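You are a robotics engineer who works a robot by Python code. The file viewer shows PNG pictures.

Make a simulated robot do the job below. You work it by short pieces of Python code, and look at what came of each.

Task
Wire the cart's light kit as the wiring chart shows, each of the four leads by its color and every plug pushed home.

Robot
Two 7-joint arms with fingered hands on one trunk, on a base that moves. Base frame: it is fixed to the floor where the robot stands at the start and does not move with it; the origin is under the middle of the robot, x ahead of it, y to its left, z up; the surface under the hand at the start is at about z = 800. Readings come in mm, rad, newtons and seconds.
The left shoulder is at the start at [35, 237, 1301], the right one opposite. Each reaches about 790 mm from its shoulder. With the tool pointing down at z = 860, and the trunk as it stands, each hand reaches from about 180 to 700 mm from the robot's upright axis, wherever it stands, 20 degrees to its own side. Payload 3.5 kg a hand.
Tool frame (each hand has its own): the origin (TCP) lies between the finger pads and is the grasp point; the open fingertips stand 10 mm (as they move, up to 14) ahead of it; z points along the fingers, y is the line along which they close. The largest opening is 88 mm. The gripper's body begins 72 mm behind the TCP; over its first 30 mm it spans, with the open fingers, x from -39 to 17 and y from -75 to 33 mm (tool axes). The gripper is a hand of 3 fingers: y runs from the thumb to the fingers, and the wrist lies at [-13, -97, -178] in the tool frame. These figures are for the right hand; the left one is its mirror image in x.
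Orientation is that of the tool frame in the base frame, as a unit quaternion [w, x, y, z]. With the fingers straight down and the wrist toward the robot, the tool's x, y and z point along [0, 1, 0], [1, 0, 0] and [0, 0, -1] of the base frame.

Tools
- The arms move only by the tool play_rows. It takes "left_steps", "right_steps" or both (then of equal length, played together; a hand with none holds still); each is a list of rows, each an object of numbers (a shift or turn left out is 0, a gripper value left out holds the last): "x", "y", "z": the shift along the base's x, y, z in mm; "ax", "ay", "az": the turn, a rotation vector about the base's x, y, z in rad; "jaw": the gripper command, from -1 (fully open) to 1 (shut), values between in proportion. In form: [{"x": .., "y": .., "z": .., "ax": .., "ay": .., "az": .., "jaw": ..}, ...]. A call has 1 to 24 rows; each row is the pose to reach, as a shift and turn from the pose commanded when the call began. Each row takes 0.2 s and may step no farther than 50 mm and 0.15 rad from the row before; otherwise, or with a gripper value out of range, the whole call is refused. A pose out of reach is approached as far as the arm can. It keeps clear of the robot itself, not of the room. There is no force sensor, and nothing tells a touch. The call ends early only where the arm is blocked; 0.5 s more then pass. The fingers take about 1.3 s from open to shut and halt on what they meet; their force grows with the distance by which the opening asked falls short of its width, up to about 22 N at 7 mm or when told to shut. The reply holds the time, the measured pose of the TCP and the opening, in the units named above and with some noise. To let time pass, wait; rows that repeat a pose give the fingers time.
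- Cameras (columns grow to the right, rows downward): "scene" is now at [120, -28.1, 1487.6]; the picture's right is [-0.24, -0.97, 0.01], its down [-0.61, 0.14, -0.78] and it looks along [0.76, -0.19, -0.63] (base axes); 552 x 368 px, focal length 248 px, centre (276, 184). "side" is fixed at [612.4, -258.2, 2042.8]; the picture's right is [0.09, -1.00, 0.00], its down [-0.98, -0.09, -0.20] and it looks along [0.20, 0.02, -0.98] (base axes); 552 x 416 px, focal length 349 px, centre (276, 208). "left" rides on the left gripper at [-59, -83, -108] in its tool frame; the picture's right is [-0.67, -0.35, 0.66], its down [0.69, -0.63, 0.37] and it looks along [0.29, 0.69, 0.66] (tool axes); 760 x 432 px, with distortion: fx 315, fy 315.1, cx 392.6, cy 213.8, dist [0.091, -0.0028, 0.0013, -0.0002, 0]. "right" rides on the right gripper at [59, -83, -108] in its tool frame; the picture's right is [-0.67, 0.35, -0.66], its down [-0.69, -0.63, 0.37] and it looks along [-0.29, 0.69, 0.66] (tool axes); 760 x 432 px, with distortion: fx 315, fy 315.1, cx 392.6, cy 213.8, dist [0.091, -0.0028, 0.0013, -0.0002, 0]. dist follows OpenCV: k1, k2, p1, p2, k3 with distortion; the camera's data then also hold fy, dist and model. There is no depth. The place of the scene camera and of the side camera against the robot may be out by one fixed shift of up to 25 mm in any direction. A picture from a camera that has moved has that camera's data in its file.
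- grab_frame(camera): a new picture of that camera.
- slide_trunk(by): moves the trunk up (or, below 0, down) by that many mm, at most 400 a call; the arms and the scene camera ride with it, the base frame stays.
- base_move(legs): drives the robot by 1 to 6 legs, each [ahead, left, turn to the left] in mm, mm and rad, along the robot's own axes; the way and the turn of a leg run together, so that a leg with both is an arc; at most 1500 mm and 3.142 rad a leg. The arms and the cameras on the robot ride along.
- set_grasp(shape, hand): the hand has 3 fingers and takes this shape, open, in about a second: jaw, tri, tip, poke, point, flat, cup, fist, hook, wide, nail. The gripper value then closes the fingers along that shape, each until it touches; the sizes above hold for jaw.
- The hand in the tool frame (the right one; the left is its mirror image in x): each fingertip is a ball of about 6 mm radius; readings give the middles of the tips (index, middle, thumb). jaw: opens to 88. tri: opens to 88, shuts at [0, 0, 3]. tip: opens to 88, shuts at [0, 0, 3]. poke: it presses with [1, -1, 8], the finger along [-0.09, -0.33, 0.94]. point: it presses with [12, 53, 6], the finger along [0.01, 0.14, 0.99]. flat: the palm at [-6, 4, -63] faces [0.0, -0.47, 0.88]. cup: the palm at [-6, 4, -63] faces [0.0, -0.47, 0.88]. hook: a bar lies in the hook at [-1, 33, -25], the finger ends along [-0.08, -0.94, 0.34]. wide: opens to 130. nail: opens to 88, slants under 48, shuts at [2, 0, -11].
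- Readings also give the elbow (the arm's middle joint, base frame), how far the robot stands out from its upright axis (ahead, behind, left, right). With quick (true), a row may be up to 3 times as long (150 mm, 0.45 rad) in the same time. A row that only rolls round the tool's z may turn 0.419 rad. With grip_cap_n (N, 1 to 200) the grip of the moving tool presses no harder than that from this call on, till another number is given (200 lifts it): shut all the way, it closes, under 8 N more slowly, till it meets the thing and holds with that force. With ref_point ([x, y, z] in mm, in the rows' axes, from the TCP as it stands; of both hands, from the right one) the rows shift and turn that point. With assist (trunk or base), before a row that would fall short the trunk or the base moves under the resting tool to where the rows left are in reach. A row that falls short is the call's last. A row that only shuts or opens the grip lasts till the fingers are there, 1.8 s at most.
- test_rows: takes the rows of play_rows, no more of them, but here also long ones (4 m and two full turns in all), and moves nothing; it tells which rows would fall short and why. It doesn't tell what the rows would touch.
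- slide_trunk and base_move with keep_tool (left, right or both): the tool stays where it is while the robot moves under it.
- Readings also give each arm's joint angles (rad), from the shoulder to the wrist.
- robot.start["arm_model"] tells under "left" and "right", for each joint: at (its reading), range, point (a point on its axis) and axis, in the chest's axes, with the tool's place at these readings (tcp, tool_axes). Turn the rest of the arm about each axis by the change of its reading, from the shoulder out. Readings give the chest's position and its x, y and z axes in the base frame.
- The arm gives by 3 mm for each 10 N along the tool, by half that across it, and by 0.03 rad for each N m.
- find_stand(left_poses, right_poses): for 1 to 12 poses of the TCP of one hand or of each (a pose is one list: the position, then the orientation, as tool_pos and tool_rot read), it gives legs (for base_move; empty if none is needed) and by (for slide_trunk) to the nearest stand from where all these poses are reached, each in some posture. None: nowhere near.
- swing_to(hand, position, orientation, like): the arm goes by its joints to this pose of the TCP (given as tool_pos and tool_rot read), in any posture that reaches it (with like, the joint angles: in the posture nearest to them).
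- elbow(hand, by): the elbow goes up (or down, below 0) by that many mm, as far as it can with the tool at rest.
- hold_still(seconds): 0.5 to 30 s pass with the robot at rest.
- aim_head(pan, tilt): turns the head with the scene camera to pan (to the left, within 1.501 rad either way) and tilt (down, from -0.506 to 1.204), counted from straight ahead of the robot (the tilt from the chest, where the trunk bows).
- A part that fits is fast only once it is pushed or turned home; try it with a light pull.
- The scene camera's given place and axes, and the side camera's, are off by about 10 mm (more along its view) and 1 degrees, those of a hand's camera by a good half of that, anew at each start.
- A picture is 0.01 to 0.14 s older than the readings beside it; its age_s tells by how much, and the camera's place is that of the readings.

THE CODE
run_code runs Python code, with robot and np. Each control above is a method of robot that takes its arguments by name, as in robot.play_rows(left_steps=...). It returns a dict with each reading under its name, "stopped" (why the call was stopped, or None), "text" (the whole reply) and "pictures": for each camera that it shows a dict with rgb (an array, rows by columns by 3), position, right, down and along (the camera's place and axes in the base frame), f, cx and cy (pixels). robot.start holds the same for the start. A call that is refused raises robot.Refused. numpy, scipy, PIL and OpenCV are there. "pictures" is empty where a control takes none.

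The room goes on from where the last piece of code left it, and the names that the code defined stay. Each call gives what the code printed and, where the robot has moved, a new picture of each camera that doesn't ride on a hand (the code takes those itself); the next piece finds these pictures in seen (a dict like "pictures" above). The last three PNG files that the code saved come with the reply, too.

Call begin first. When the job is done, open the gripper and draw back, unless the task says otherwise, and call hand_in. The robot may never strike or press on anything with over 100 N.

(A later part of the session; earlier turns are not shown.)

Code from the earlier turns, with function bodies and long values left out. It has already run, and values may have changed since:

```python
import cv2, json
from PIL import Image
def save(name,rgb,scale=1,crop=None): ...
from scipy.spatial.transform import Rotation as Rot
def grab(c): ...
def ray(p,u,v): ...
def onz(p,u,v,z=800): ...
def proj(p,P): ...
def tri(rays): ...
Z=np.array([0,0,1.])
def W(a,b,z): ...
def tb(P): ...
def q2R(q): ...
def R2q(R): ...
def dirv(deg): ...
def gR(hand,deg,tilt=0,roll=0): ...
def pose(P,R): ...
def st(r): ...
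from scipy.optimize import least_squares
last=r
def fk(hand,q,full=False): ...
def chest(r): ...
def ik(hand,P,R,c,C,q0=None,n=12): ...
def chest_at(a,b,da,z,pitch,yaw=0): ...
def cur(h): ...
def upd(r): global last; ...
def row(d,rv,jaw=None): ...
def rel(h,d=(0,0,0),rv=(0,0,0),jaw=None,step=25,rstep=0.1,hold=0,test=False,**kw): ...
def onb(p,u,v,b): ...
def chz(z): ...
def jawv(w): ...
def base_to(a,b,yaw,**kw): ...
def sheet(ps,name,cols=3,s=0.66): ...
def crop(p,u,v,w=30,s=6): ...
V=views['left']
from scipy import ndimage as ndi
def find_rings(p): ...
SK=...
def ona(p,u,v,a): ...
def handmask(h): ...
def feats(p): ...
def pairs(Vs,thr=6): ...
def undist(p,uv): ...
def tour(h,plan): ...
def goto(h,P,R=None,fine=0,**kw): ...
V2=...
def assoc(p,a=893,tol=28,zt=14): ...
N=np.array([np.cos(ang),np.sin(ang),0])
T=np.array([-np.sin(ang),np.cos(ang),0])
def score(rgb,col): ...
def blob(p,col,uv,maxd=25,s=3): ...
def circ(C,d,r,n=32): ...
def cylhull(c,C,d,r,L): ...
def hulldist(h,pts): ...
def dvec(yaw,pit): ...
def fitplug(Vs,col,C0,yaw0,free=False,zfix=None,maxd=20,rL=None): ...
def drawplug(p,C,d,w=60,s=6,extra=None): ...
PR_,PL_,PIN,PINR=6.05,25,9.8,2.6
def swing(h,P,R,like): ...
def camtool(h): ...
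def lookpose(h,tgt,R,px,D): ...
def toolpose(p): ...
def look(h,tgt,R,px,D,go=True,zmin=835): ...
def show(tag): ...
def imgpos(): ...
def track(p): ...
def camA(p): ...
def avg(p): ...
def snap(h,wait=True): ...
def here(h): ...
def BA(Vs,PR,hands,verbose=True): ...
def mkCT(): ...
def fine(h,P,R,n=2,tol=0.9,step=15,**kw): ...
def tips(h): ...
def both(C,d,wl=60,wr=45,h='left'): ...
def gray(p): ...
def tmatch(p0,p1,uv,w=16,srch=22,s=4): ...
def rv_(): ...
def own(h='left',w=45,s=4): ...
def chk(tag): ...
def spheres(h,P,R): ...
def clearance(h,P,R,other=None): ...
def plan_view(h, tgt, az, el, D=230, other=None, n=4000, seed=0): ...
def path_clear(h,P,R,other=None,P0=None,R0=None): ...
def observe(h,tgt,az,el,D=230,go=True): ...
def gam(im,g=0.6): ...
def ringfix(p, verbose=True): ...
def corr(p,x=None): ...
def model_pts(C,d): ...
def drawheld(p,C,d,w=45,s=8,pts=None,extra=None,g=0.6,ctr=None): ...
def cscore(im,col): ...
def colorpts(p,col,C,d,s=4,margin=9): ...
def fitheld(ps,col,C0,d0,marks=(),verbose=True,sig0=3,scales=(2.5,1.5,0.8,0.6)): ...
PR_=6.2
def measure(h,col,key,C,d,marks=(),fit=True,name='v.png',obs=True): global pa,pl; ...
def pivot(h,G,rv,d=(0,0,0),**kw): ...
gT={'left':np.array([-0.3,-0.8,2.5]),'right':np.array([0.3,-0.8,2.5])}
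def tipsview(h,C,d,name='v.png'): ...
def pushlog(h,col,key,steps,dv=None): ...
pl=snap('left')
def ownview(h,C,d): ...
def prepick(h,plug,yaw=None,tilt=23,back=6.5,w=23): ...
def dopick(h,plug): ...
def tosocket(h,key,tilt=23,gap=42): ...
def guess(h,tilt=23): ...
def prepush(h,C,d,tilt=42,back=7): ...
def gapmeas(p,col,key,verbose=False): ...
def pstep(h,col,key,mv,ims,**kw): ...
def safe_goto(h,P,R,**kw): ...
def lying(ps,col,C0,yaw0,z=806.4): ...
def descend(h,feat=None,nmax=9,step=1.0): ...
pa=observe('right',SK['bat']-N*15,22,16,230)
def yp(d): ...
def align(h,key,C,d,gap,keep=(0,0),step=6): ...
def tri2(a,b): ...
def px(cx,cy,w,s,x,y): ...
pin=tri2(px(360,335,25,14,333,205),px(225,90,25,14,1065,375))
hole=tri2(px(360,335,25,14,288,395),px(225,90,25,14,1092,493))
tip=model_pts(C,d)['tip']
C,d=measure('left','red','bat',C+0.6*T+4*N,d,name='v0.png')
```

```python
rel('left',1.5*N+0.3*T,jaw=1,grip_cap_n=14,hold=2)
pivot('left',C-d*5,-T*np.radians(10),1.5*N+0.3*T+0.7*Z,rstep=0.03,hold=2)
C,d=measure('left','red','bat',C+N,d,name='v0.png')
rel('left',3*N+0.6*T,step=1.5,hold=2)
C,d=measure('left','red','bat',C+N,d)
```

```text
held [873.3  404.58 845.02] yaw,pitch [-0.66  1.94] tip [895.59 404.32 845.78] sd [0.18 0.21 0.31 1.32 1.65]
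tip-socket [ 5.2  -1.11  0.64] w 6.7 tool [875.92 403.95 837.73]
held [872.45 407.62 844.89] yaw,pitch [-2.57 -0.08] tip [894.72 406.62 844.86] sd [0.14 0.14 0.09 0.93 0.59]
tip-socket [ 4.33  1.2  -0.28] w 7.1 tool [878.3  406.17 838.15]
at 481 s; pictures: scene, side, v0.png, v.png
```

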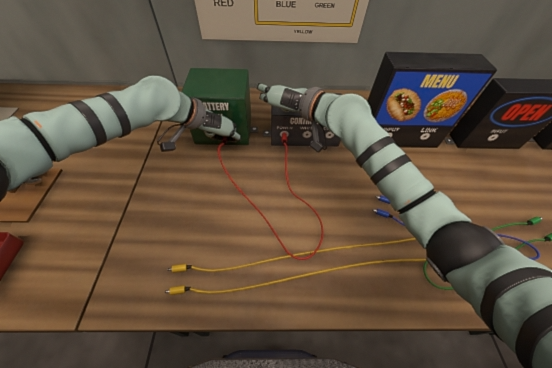

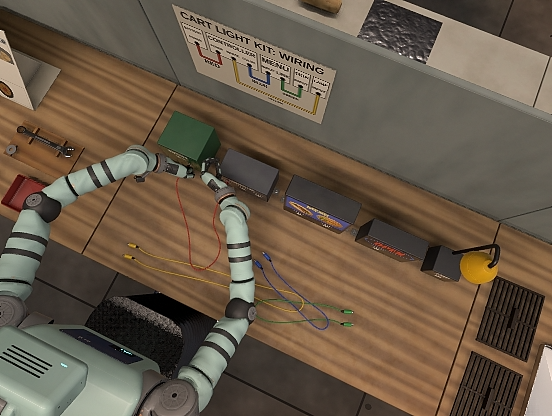

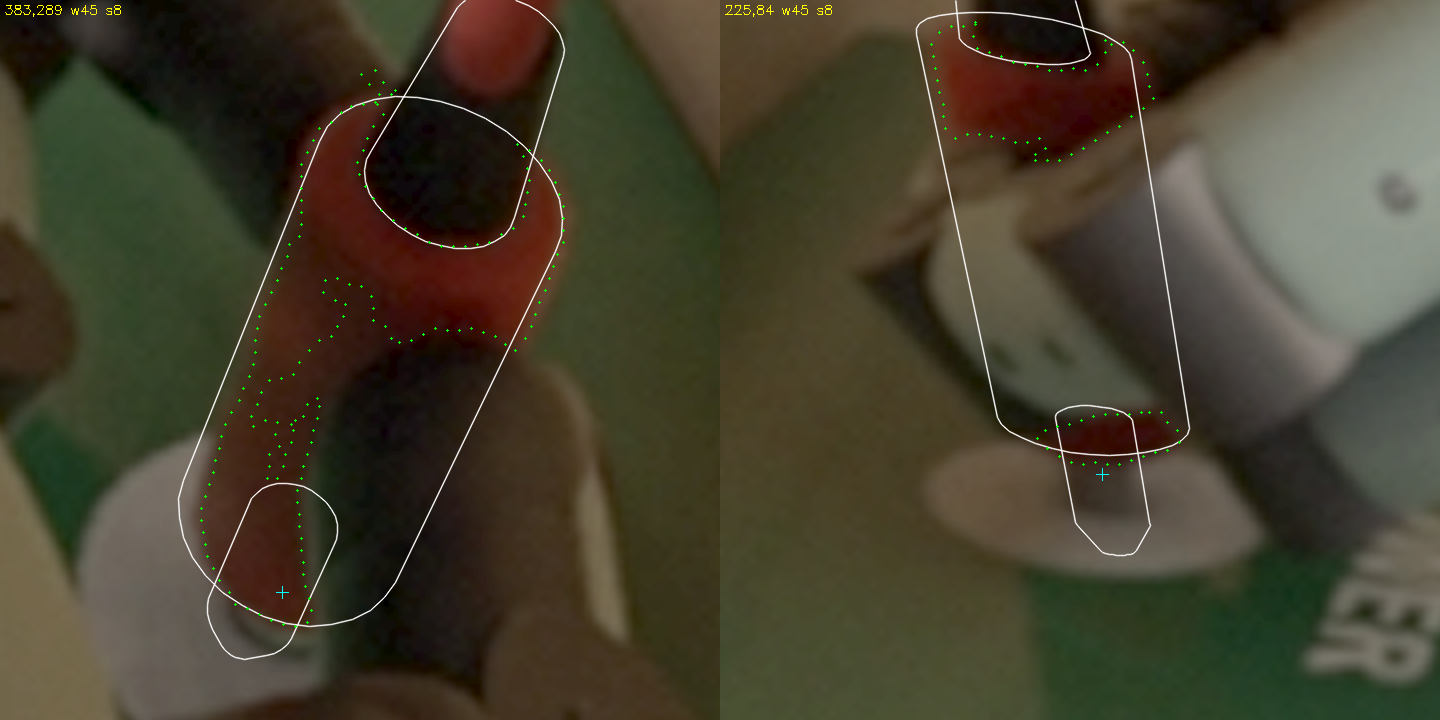

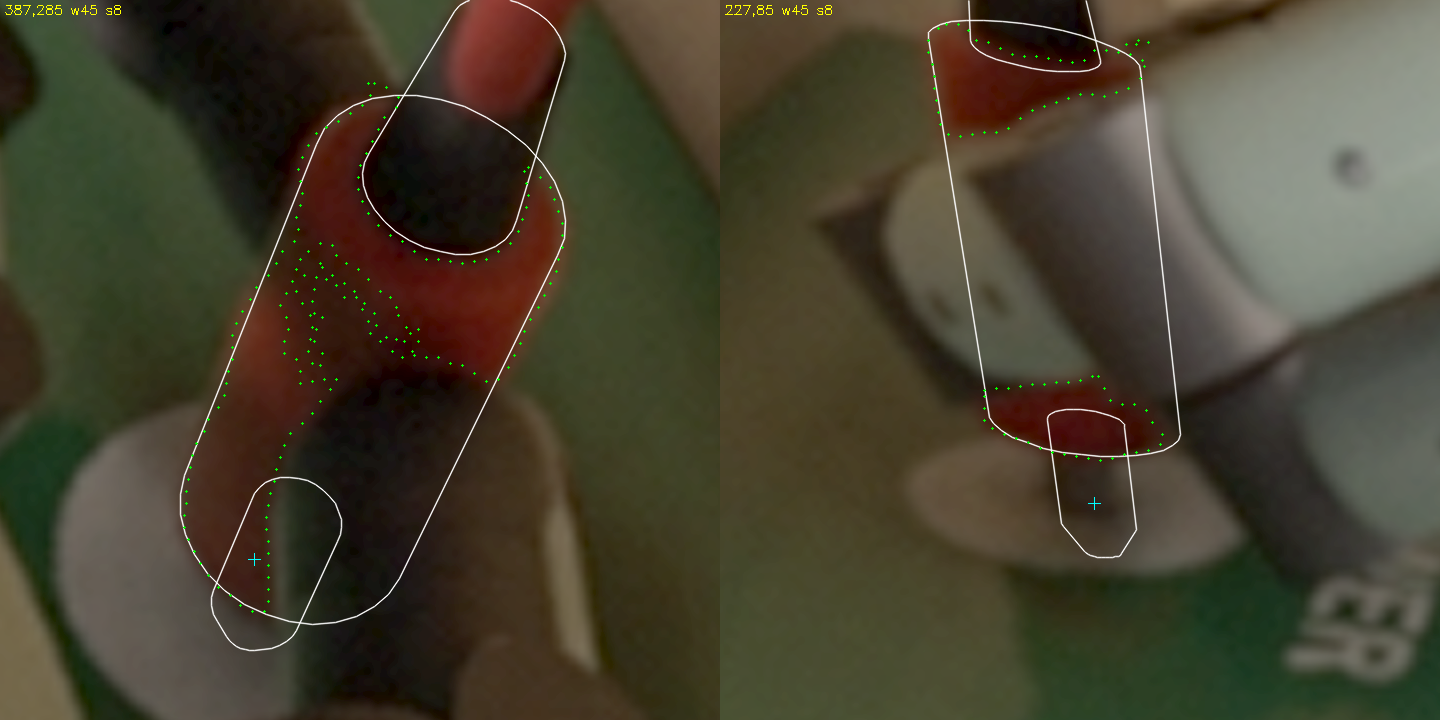

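```python
def ring_edges(p,key,rad,span=2.2):
    c=corr(p);S=SK[key];im=np.asarray(p['rgb']).astype(np.float32);g=im.min(2);sat=(im.max(2)-g)/(im.max(2)+5)
    th=np.linspace(0,2*np.pi,72,endpoint=False);out=[]
    for t in th:
        e=T*np.cos(t)+Z*np.sin(t);a,b,b2=proj(c,[S+e*rad,S+(T*np.cos(t+.02)+Z*np.sin(t+.02))*rad,S+e*(rad+1)])
        tn=(b-a)/np.linalg.norm(b-a);n=np.array([tn[1],-tn[0]]);n*=np.sign(n@(b2-a))
        s_=np.linspace(-4.5,4.5,37);uv=a+np.outer(s_,n)
        if uv.min()<1 or uv[:,0].max()>758 or uv[:,1].max()>430: continue
        v=ndi.map_coordinates(g,[uv[:,1],uv[:,0]],order=1);sa=ndi.map_coordinates(sat,[uv[:,1],uv[:,0]],order=1)
        dv=-np.gradient(ndi.gaussian_filter1d(v,2));i=np.argmax(dv[6:-6])+6
        hi,lo=v[max(0,i-7)],v[min(36,i+7)]
        if hi-lo<8 or hi<1.35*lo or sa[max(0,i-7)]>0.45: continue
        w=np.maximum(dv[i-4:i+5],0);out.append((a,n,float((s_[i-4:i+5]*w).sum()/w.sum())))
    return out
RR=10.9
rs=[]
for p,k in [(V[4],'wh'),(V[2],'wh'),(V2[1],'bat'),(V[3],'pw')]:
    q=ringfix(dict(p),False);E=ring_edges(q,k,RR);c=corr(q)
    sc=np.linalg.norm(proj(c,SK[k]+T)[0]-proj(c,SK[k])[0]);rs.append((len(E),np.median([e[2] for e in E])/sc))
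print(rs);RR+=np.mean([x[1] for x in rs]);print(RR)
def ringfix2(p,key,verbose=False):
    ringfix(p,False)
    for it in range(2):
        E=ring_edges(p,key,RR)
        if len(E)<14: 
            if verbose: print('ring: few edges',len(E))
            return p
        A=np.array([e[1] for e in E]);y=np.array([e[2] for e in E])
        so=least_squares(lambda x:np.r_[(A@x-y)/0.25,x/1.5],np.zeros(2),loss='cauchy');sh=so.x
        c=corr(p);zc=(SK[key]-c['position'])@c['along']
        uv=proj(c,SK[key])[0];d0=undist(p,[uv])[0];d1=undist(p,[uv+sh])[0]
        p['dv']=p['dv']+np.r_[-(d1[:2]/d1[2]-d0[:2]/d0[2])*zc,0,0,0,0]
    if verbose: print('ring',p['h'],len(E),p['dv'][:3],np.median(abs(A@sh-y)).round(2))
    return p
def measure(h,col,key,C,d,marks=(),fit=True,name='v.png',obs=True):
    global pl,pa
    o_='left' if h=='right' else 'right'
    pl=ringfix2(snap(h),key,True);pa=ringfix2(snap(o_,False),key,True)
    pts=[None,None]
    if fit: C,d,pts=fitheld([pl,pa],col,C,d,marks)
    print('tip-socket',tb(model_pts(C,d)['tip']-SK[key]),'w',last[h+'_grip_width'],'tool',tb(toolpose(pl)[0]))
    Image.fromarray(np.hstack([drawheld(pl,C,d,pts=pts[0],extra=[SK[key]],ctr=C+d*6),drawheld(pa,C,d,45,8,pts=pts[1],extra=[SK[key]],ctr=C+d*8)])).save(name)
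    return C,d
def wiggle(h,adv,amp=0.9,n=8):
    rows=[row(N*adv*(i+1)/n+amp*(T*np.sin(2*np.pi*(i+1)/4)+Z*(np.cos(2*np.pi*(i+1)/4) if i<n-1 else 0)),np.zeros(3)) for i in range(n)]
    return upd(robot.play_rows(**{h+'_steps':rows+[rows[-1]]}))
rel('left',-0.7*T,hold=1)
wiggle('left',2.5)
C,d=measure('left','red','bat',C+N,d)
```

```text
[(72, np.float64(0.3107420489840034)), (72, np.float64(0.24690420574759078)), (72, np.float64(0.3995234849848481)), (72, np.float64(0.2428102976955156))]
11.199995009352989
ring left 23 [-0.41 -0.03 -0.08] 0.09
ring: few edges 12
held [873.03 406.17 845.4 ] yaw,pitch [0.32 0.34] tip [895.33 406.29 845.54] sd [0.14 0.15 0.09 0.91 0.59]
tip-socket [4.94 0.87 0.4 ] w 7.7 tool [880.38 404.12 838.41]
at 484 s; pictures: scene, side, v.png
```

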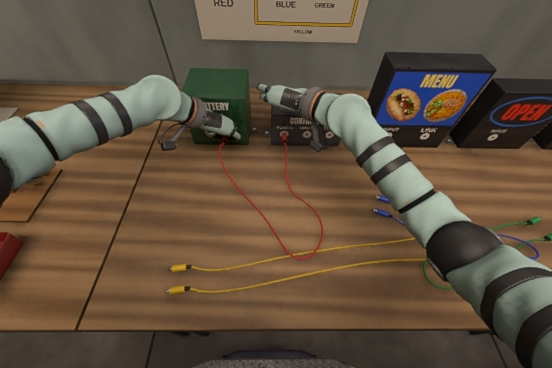

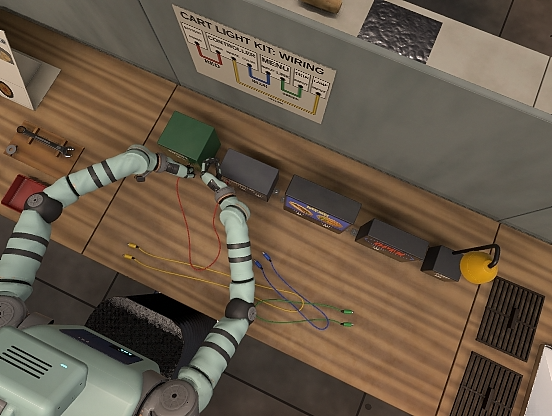

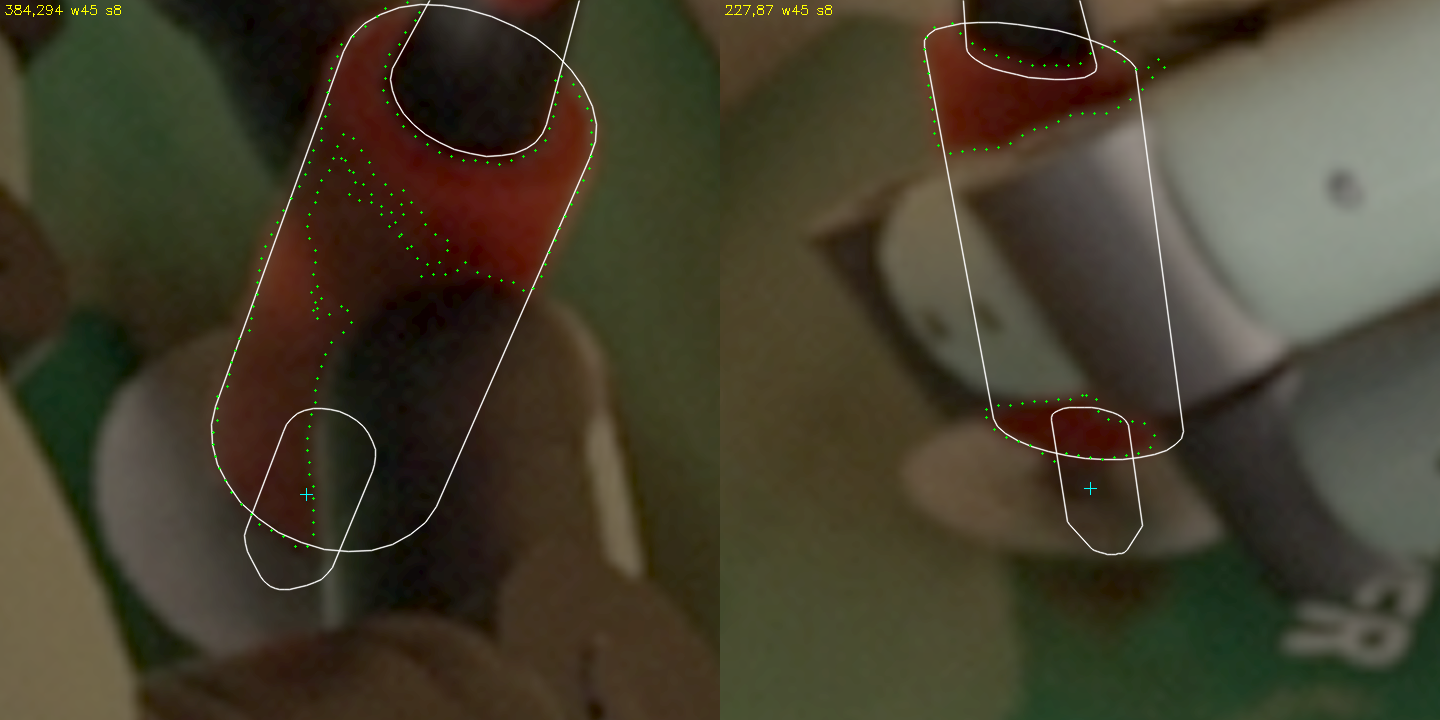

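```python
rel('left',jaw=1,grip_cap_n=20,hold=1)
wiggle('left',2.5)
C,d=measure('left','red','bat',C+N*0.5,d,name='v0.png')
def letgo(h):
    rel(h,-1.5*N,hold=2)
    rel(h,jaw=jawv(26),grip_cap_n=200);rel(h,jaw=jawv(26),hold=2)
    rel(h,-12*N+8*Z,step=6,hold=1);rel(h,-30*N+22*Z)
letgo('left')
C,d=measure('left','red','bat',C,d)
```

```text
ring: few edges 12
ring right 26 [-2.19  1.15  0.  ] 0.83
held [877.18 403.13 844.76] yaw,pitch [12.25  5.67] tip [898.86 407.84 846.96] sd [0.52 0.47 0.2  2.83 1.8 ]
tip-socket [8.48 2.41 1.83] w 7.5 tool [883.28 402.66 838.37]
ring: few edges 5
ring right 56 [-0.19 -0.6   0.  ] 0.04
held [876.08 406.03 845.74] yaw,pitch [-0.28 -0.54] tip [898.38 405.92 845.53] sd [0.22 0.18 0.09 1.4  0.64]
tip-socket [7.99 0.5  0.4 ] w 26.8 tool [842.38 405.93 868.42]
at 492 s; pictures: scene, side, v0.png, v.png
```

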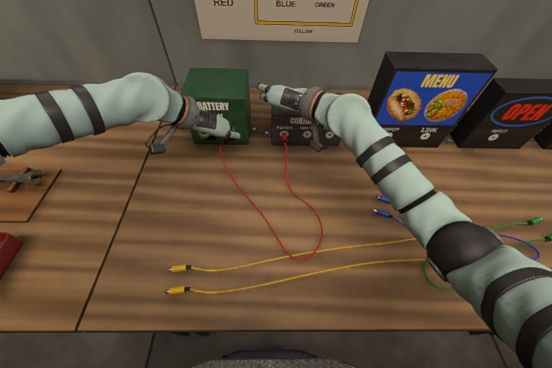

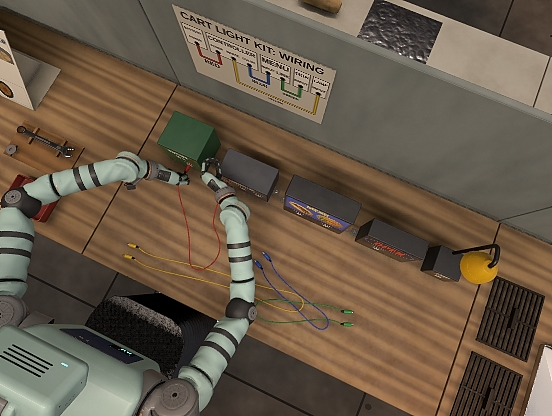

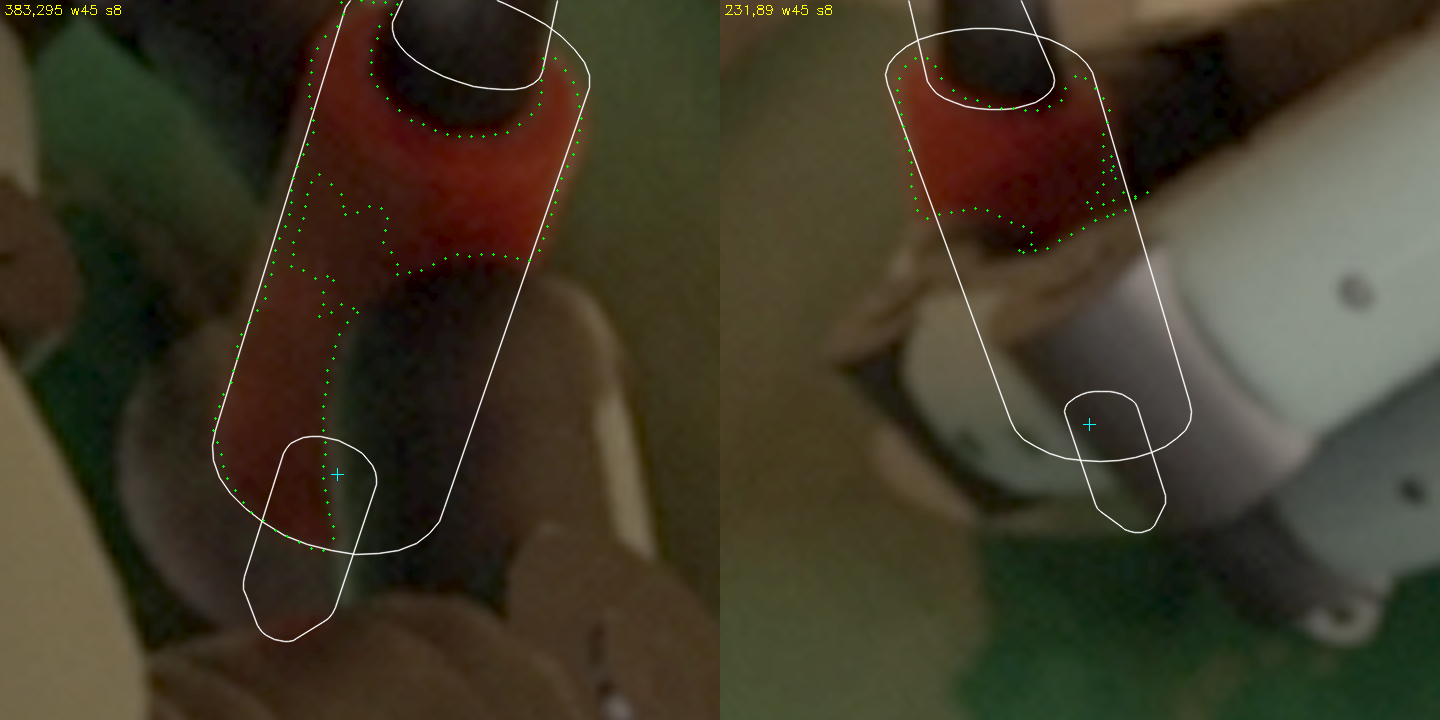

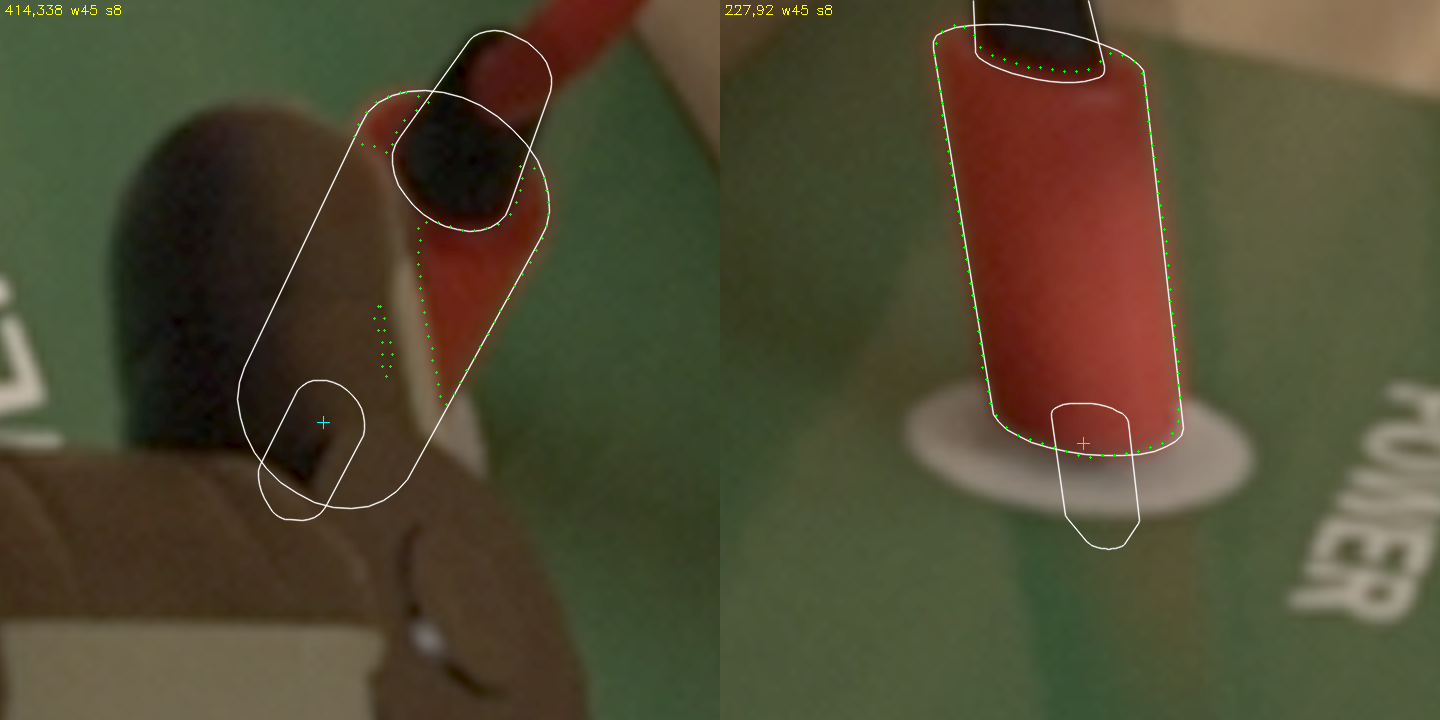

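```python
def pstep(h,col,key,mv,ims,**kw):
    o_='left' if h=='right' else 'right'
    if mv is not None: rel(h,mv,step=1.0,hold=2,**kw)
    p=ringfix2(snap(o_,False),key);c=corr(p);u=proj(c,SK[key]-N*16)[0];g=gapmeas(p,col,key)
    p1=snap(h,False);tp=np.array(last[h+'_fingertips'])
    print('gap',round(g,2),'tool',tb(toolpose(p1)[0]),'w',last[h+'_grip_width'],tp[0],tp[2])
    im=gam(crop(p,u[0],u[1],45,4)).copy()
    q=proj(c,circ(SK[key],N,PR_));cv2.polylines(im,[((q-u+45)*4).round().astype(np.int32)],True,(0,255,255),1,cv2.LINE_AA)
    ims.append(np.vstack([im,gam(crop(p1,395,290,45,4))]));Image.fromarray(np.hstack(ims[-4:])).save('v.png');return g
def regrip(h,key,depth):
    upd(robot.set_grasp(shape='tip',hand=h));rel(h,jaw=jawv(22),grip_cap_n=200)
    Cs=SK[key]+N*(depth-PIN-12.5)+Z*0.3
    prepush(h,Cs,N,back=-4.5)
    rel(h,jaw=jawv(14));rel(h,jaw=jawv(14),hold=1)
    tipsview(h,Cs,N,'v0.png')
regrip('left','bat',8)
```

```text
-1 every row is in reach
left fingertips at the last pose, as n
fine left 1 [-0.78 -1.67  0.43] 0.31
fine left 1 [ 0.17 -0.85  1.58] 0.2
tips rel. to shoulder [array([  5.89, -13.67,   0.91]), array([ 4.86, 11.13,  1.83])] 13.3
at 500 s; pictures: scene, side, v0.png
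```

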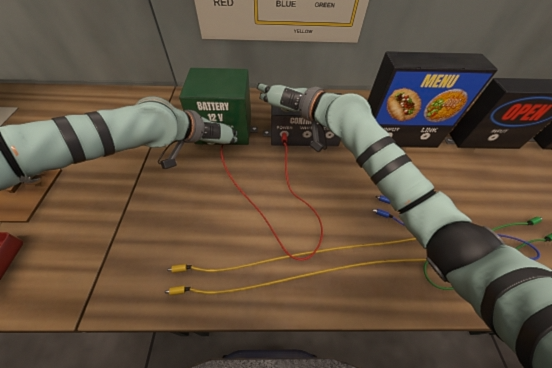

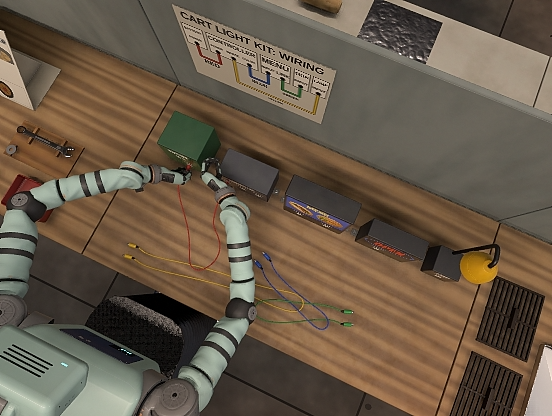

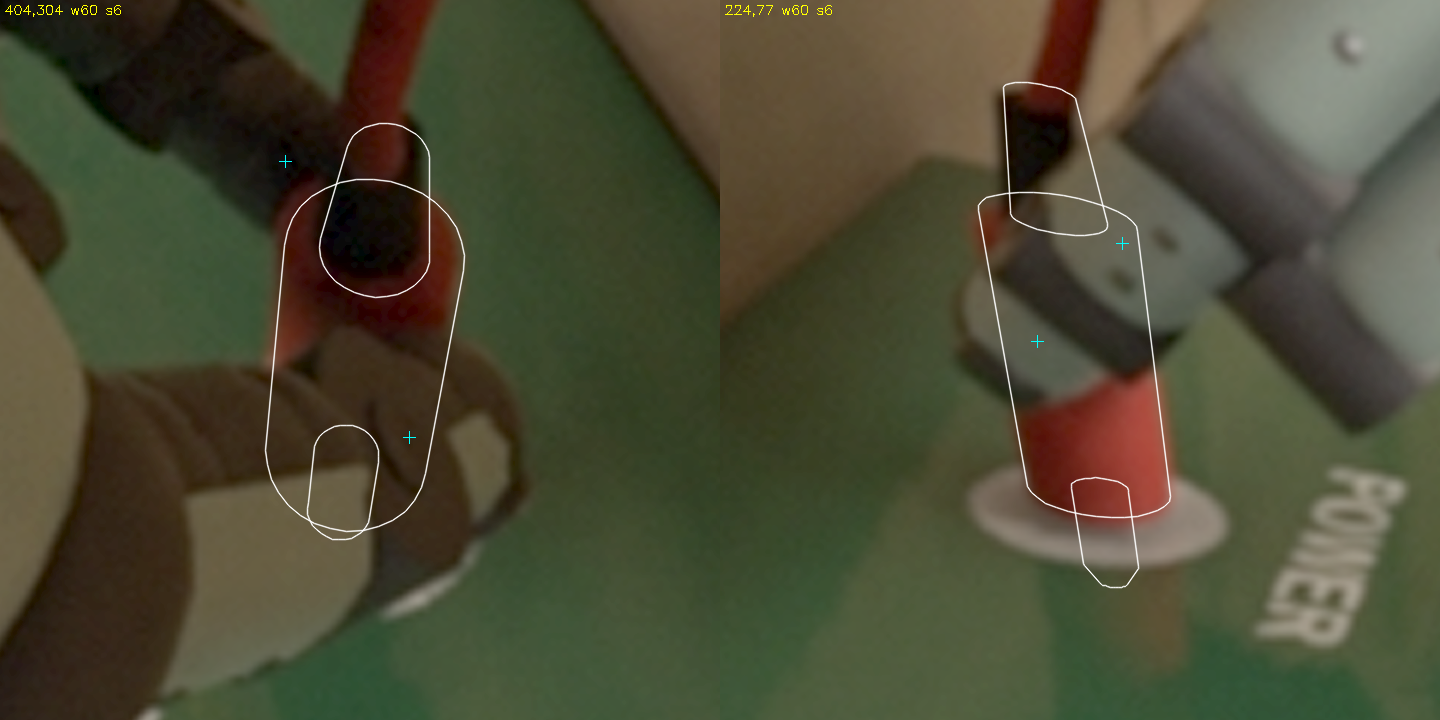

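```python
rel('left',1.0*T-1.3*Z,hold=2)
ims=[]
rel('left',jaw=jawv(6));rel('left',jaw=jawv(1),hold=2)
pstep('left','red','bat',None,ims)
pstep('left','red','bat',2*N+0.3*T,ims)
pstep('left','red','bat',2*N+0.3*T,ims)
```

```text
gap 1.5 tool [867.39 405.26 845.76] w 7.7 [-0.5 11.3  3. ] [  0.3 -10.3   2.1]
gap 0.8 tool [867.99 405.76 843.35] w 8.0 [-2.8  4.   0.9] [-1.  -3.7  1. ]
gap 1.2 tool [871.19 406.22 843.41] w 4.1 [-1.6  4.8  2.3] [-4.3 -0.9  1.3]
at 506 s; pictures: scene, side, v.png
```

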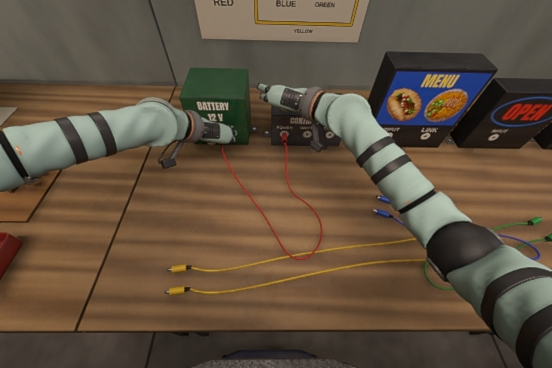

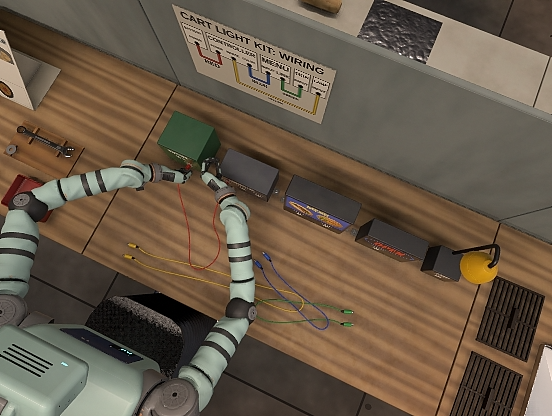

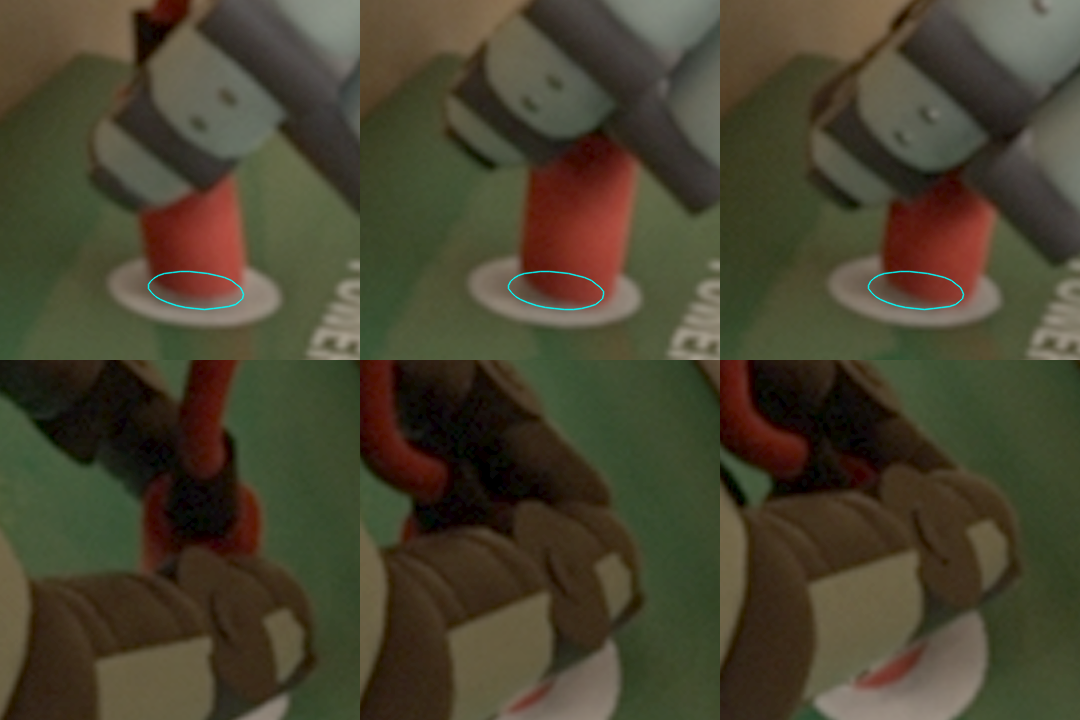

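```python
ims=[]
rel('left',jaw=jawv(24));rel('left',jaw=jawv(24),hold=2)
pstep('left','red','bat',None,ims)
rel('left',-8*N+12*Z,step=4,hold=1)
pstep('left','red','bat',None,ims)
C,d=measure('left','red','bat',SK['bat']-14*N,N,name='v0.png')
```

```text
gap 1.8 tool [872.17 406.09 846.11] w 24.4 [-0.6 17.8  3.2] [ -0.1 -18.4   1.9]
gap 1.8 tool [864.07 404.68 857.98] w 24.4 [-0.6 17.8  3.2] [ -0.1 -18.4   1.9]
ring left 33 [-1.02  0.06 -0.28] 0.07
ring right 56 [ 0.24 -1.04  0.  ] 0.04
held [875.78 405.29 846.34] yaw,pitch [ 1.27 -2.53] tip [898.05 405.79 845.35] sd [0.19 0.14 0.07 1.14 0.55]
tip-socket [7.66 0.36 0.22] w 24.4 tool [863.86 404.21 859.14]
at 510 s; pictures: scene, side, v.png, v0.png
```

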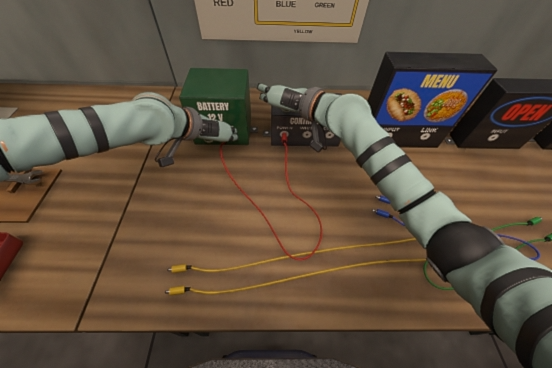

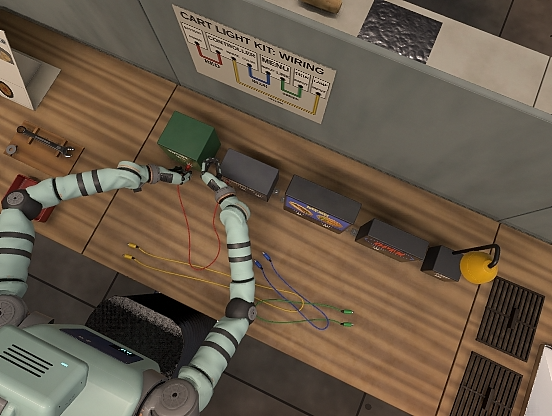

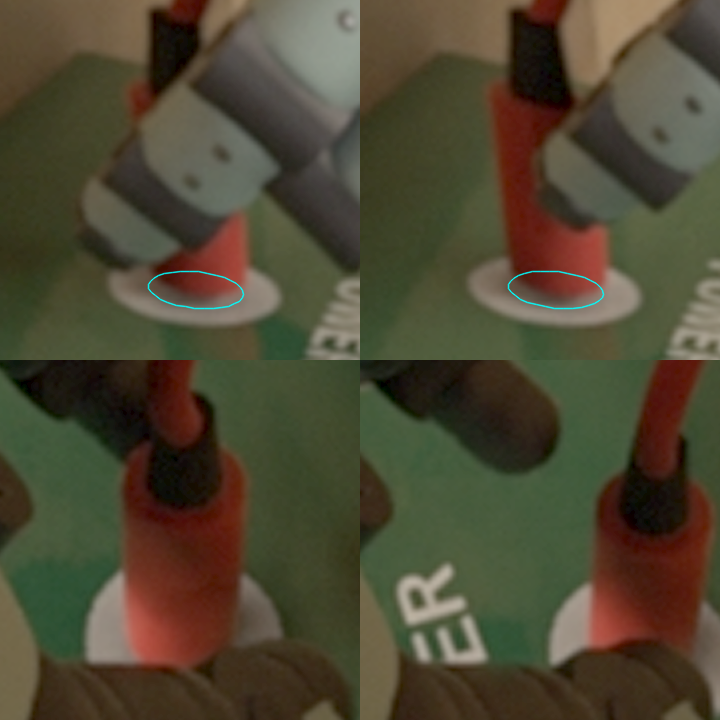

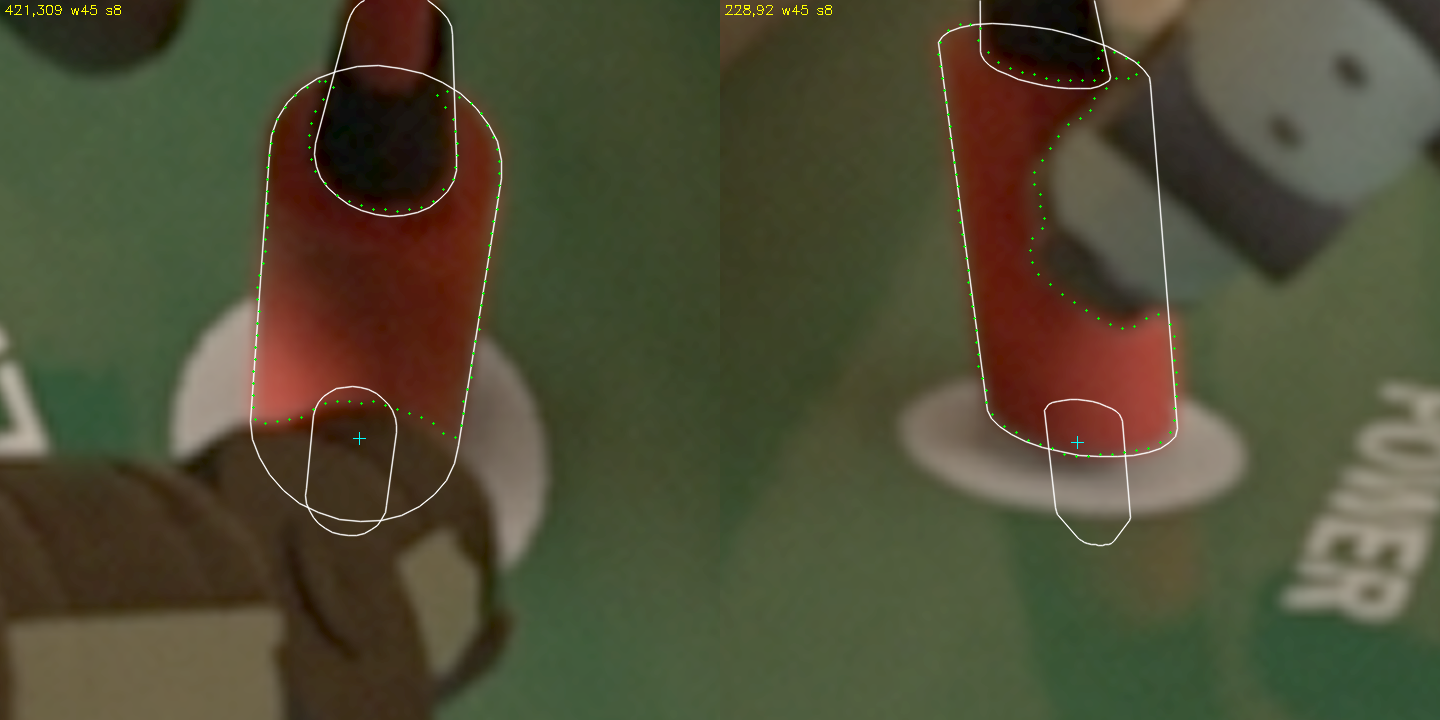

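```python
def settle(h,P,R,n=3):
    # average several readings (each small move draws them anew), then correct once
    es=[]
    for s_ in (1,-1,1,-1)[:n+1]:
        rel(h,N*0.0+T*0.0+Z*0.0,hold=0) if False else None
    p0,R0=here(h);return p0
def shoulder(h,key,gap,zoff=1.1):
    if last[h+'_shape']!='tip': upd(robot.set_grasp(shape='tip',hand=h))
    rel(h,jaw=jawv(22),grip_cap_n=200)
    Rp=gR(h,0,42);G=SK[key]-N*(gap+25+7)+Z*zoff;Pp=G-Rp@gT[h]
    t=goto(h,Pp+Z*14-N*8,Rp,test=True)
    if not t.startswith('every'): print(t);return False
    goto(h,Pp+Z*14-N*8,Rp)
    # approach along one line in equal steps and average the error of all readings
    p0,R0=here(h);rel(h,Pp+Z*9-N*6-p0,Rot.from_matrix(Rp@R0.T).as_rotvec(),hold=2);es=[]
    for k in (3,2,1):
        es.append(here(h)[0]-(Pp+Z*3*k-N*2*k))
        rel(h,-Z*3+N*2-(np.mean(es,0) if k==1 else 0),hold=2)
    print('errors',[tb(e) for e in es],'now',tb(here(h)[0]-Pp))
    rel(h,jaw=jawv(11));rel(h,jaw=jawv(11),hold=1)
    tipsview(h,SK[key]-N*(gap+12.5),N,'v0.png');return True
shoulder('left','bat',2)
```

```text
errors [array([ 1.31,  0.42, -0.19]), array([ 1.25, -0.83, -1.5 ]), array([ 0.88, -0.5 , -2.14])] now [ 0.07  0.35 -0.9 ]
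tips rel. to shoulder [array([-6.58, -8.43, -1.03]), array([-7.42,  8.08,  0.52])] 5.4
at 516 s; pictures: scene, side, v0.png
```

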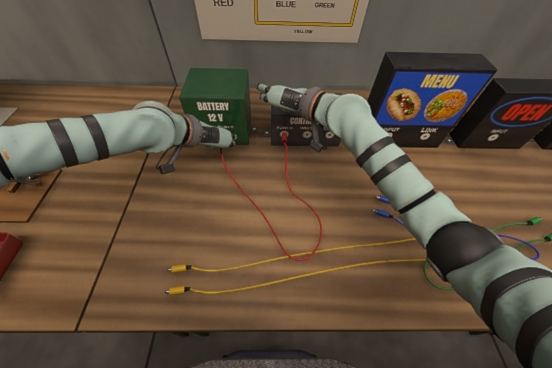

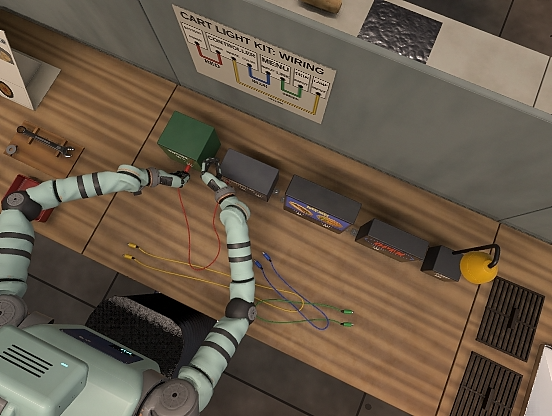

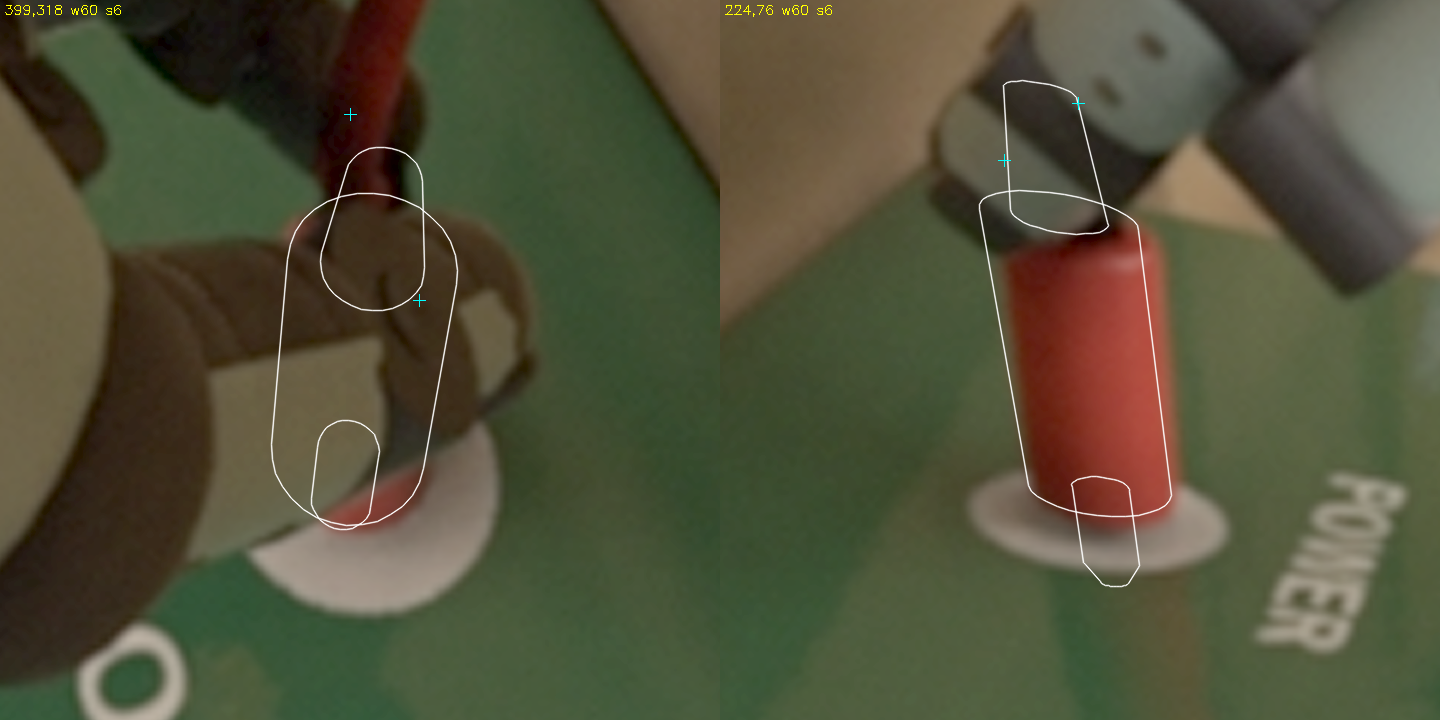

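```python
ims=[]
upd(robot.hold_still(seconds=1));pstep('left','red','bat',None,ims)
rel('left',jaw=jawv(18));upd(robot.hold_still(seconds=1))
rel('left',1.3*Z,hold=2);pstep('left','red','bat',None,ims)
def closeto(h,w0,w1,n=8):
    rows=[row(np.zeros(3),np.zeros(3),jawv(w0+(w1-w0)*(i+1)/n)) for i in range(n)]
    upd(robot.play_rows(**{h+'_steps':rows}));upd(robot.hold_still(seconds=1))
closeto('left',18,6,3)
pstep('left','red','bat',None,ims)
```

```text
gap 1.8 tool [854.87 404.93 847.5 ] w 5.4 [-0.9  7.9  3.9] [-0.4 -8.6  2.1]
gap 1.7 tool [856.33 403.65 849.18] w 17.8 [ 0.1 15.3  3.8] [  0.1 -15.8   1.6]
gap 1.8 tool [855.51 405.08 849.06] w 6.3 [-0.8  7.1  3.9] [-0.5 -9.7  1.5]
at 523 s; pictures: scene, side, v.png
```

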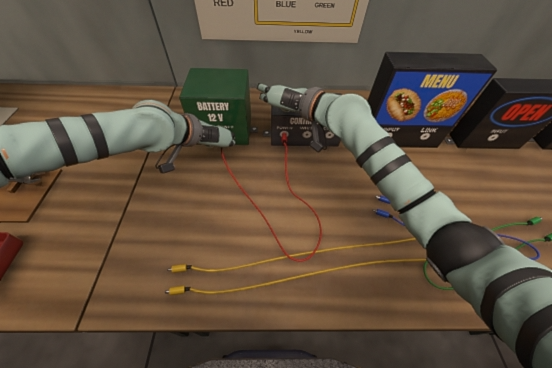

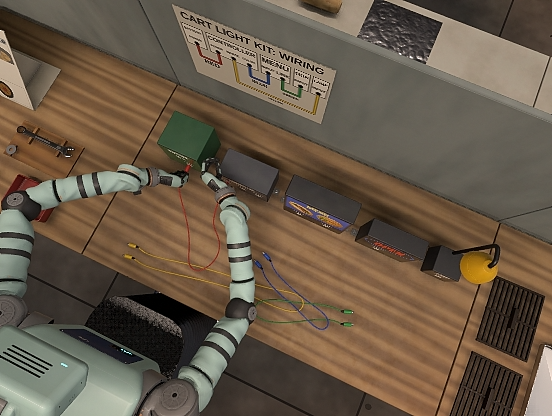

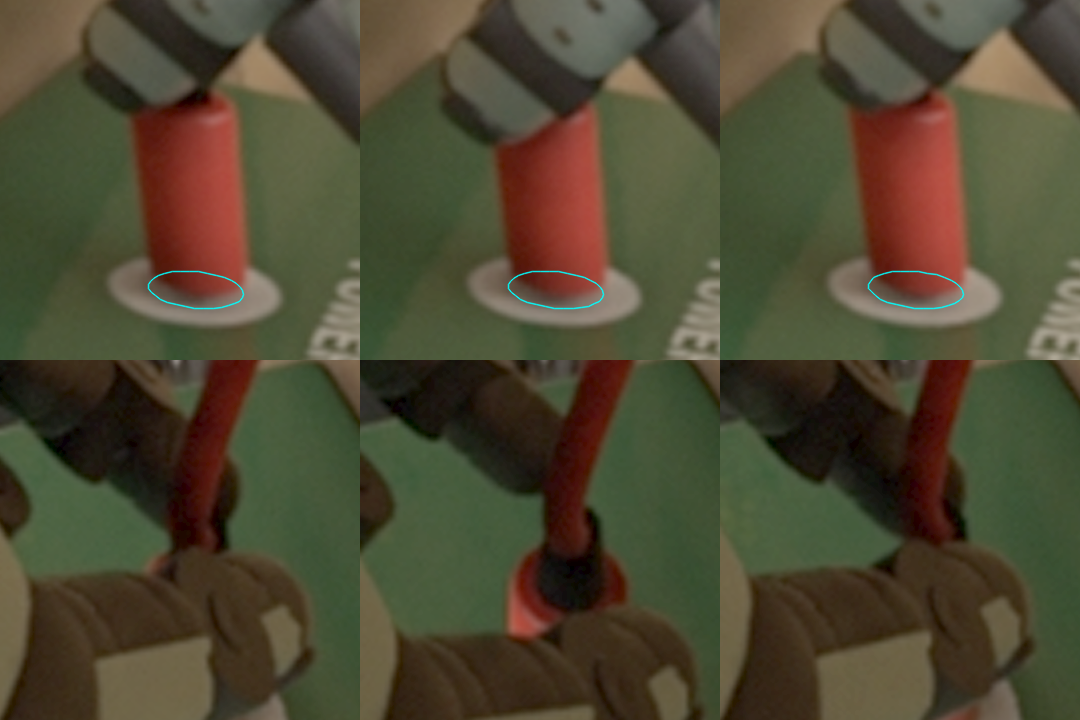

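```python
def pushhome(h,col,key,nmax=6,step=2,lat=0.25):
    sg=1 if h=='left' else -1;ims=[];g0=None
    for i in range(nmax):
        g=pstep(h,col,key,step*N+sg*lat*T*(i>0),ims)
        tp=np.array(last[h+'_fingertips']);sep=tp[0,1]-tp[2,1]
        if sep<12.5 or abs(tp[0,0]-tp[2,0])>4.5: print('fingers off');break
        if sep>20.5: print('on barrel');break
        if g<0.65: print('home');break
    return ims
ims=pushhome('left','red','bat',4)
```

```text
gap 1.9 tool [857.81 404.28 849.25] w 4.2 [-1.7  7.7  4.3] [-0.9 -8.   2.9]
gap 1.8 tool [858.07 403.79 848.12] w 3.3 [-1.7  7.7  4.3] [ -1.  -10.2   3. ]
gap 1.8 tool [858.83 405.2  849.6 ] w 3.3 [-1.7  7.7  4.3] [ -1.  -10.2   3. ]
gap 0.9 tool [860.79 404.98 848.56] w 3.4 [-1.7  7.7  4.3] [ -2.1 -10.1   3. ]
at 528 s; pictures: scene, side, v.png
```

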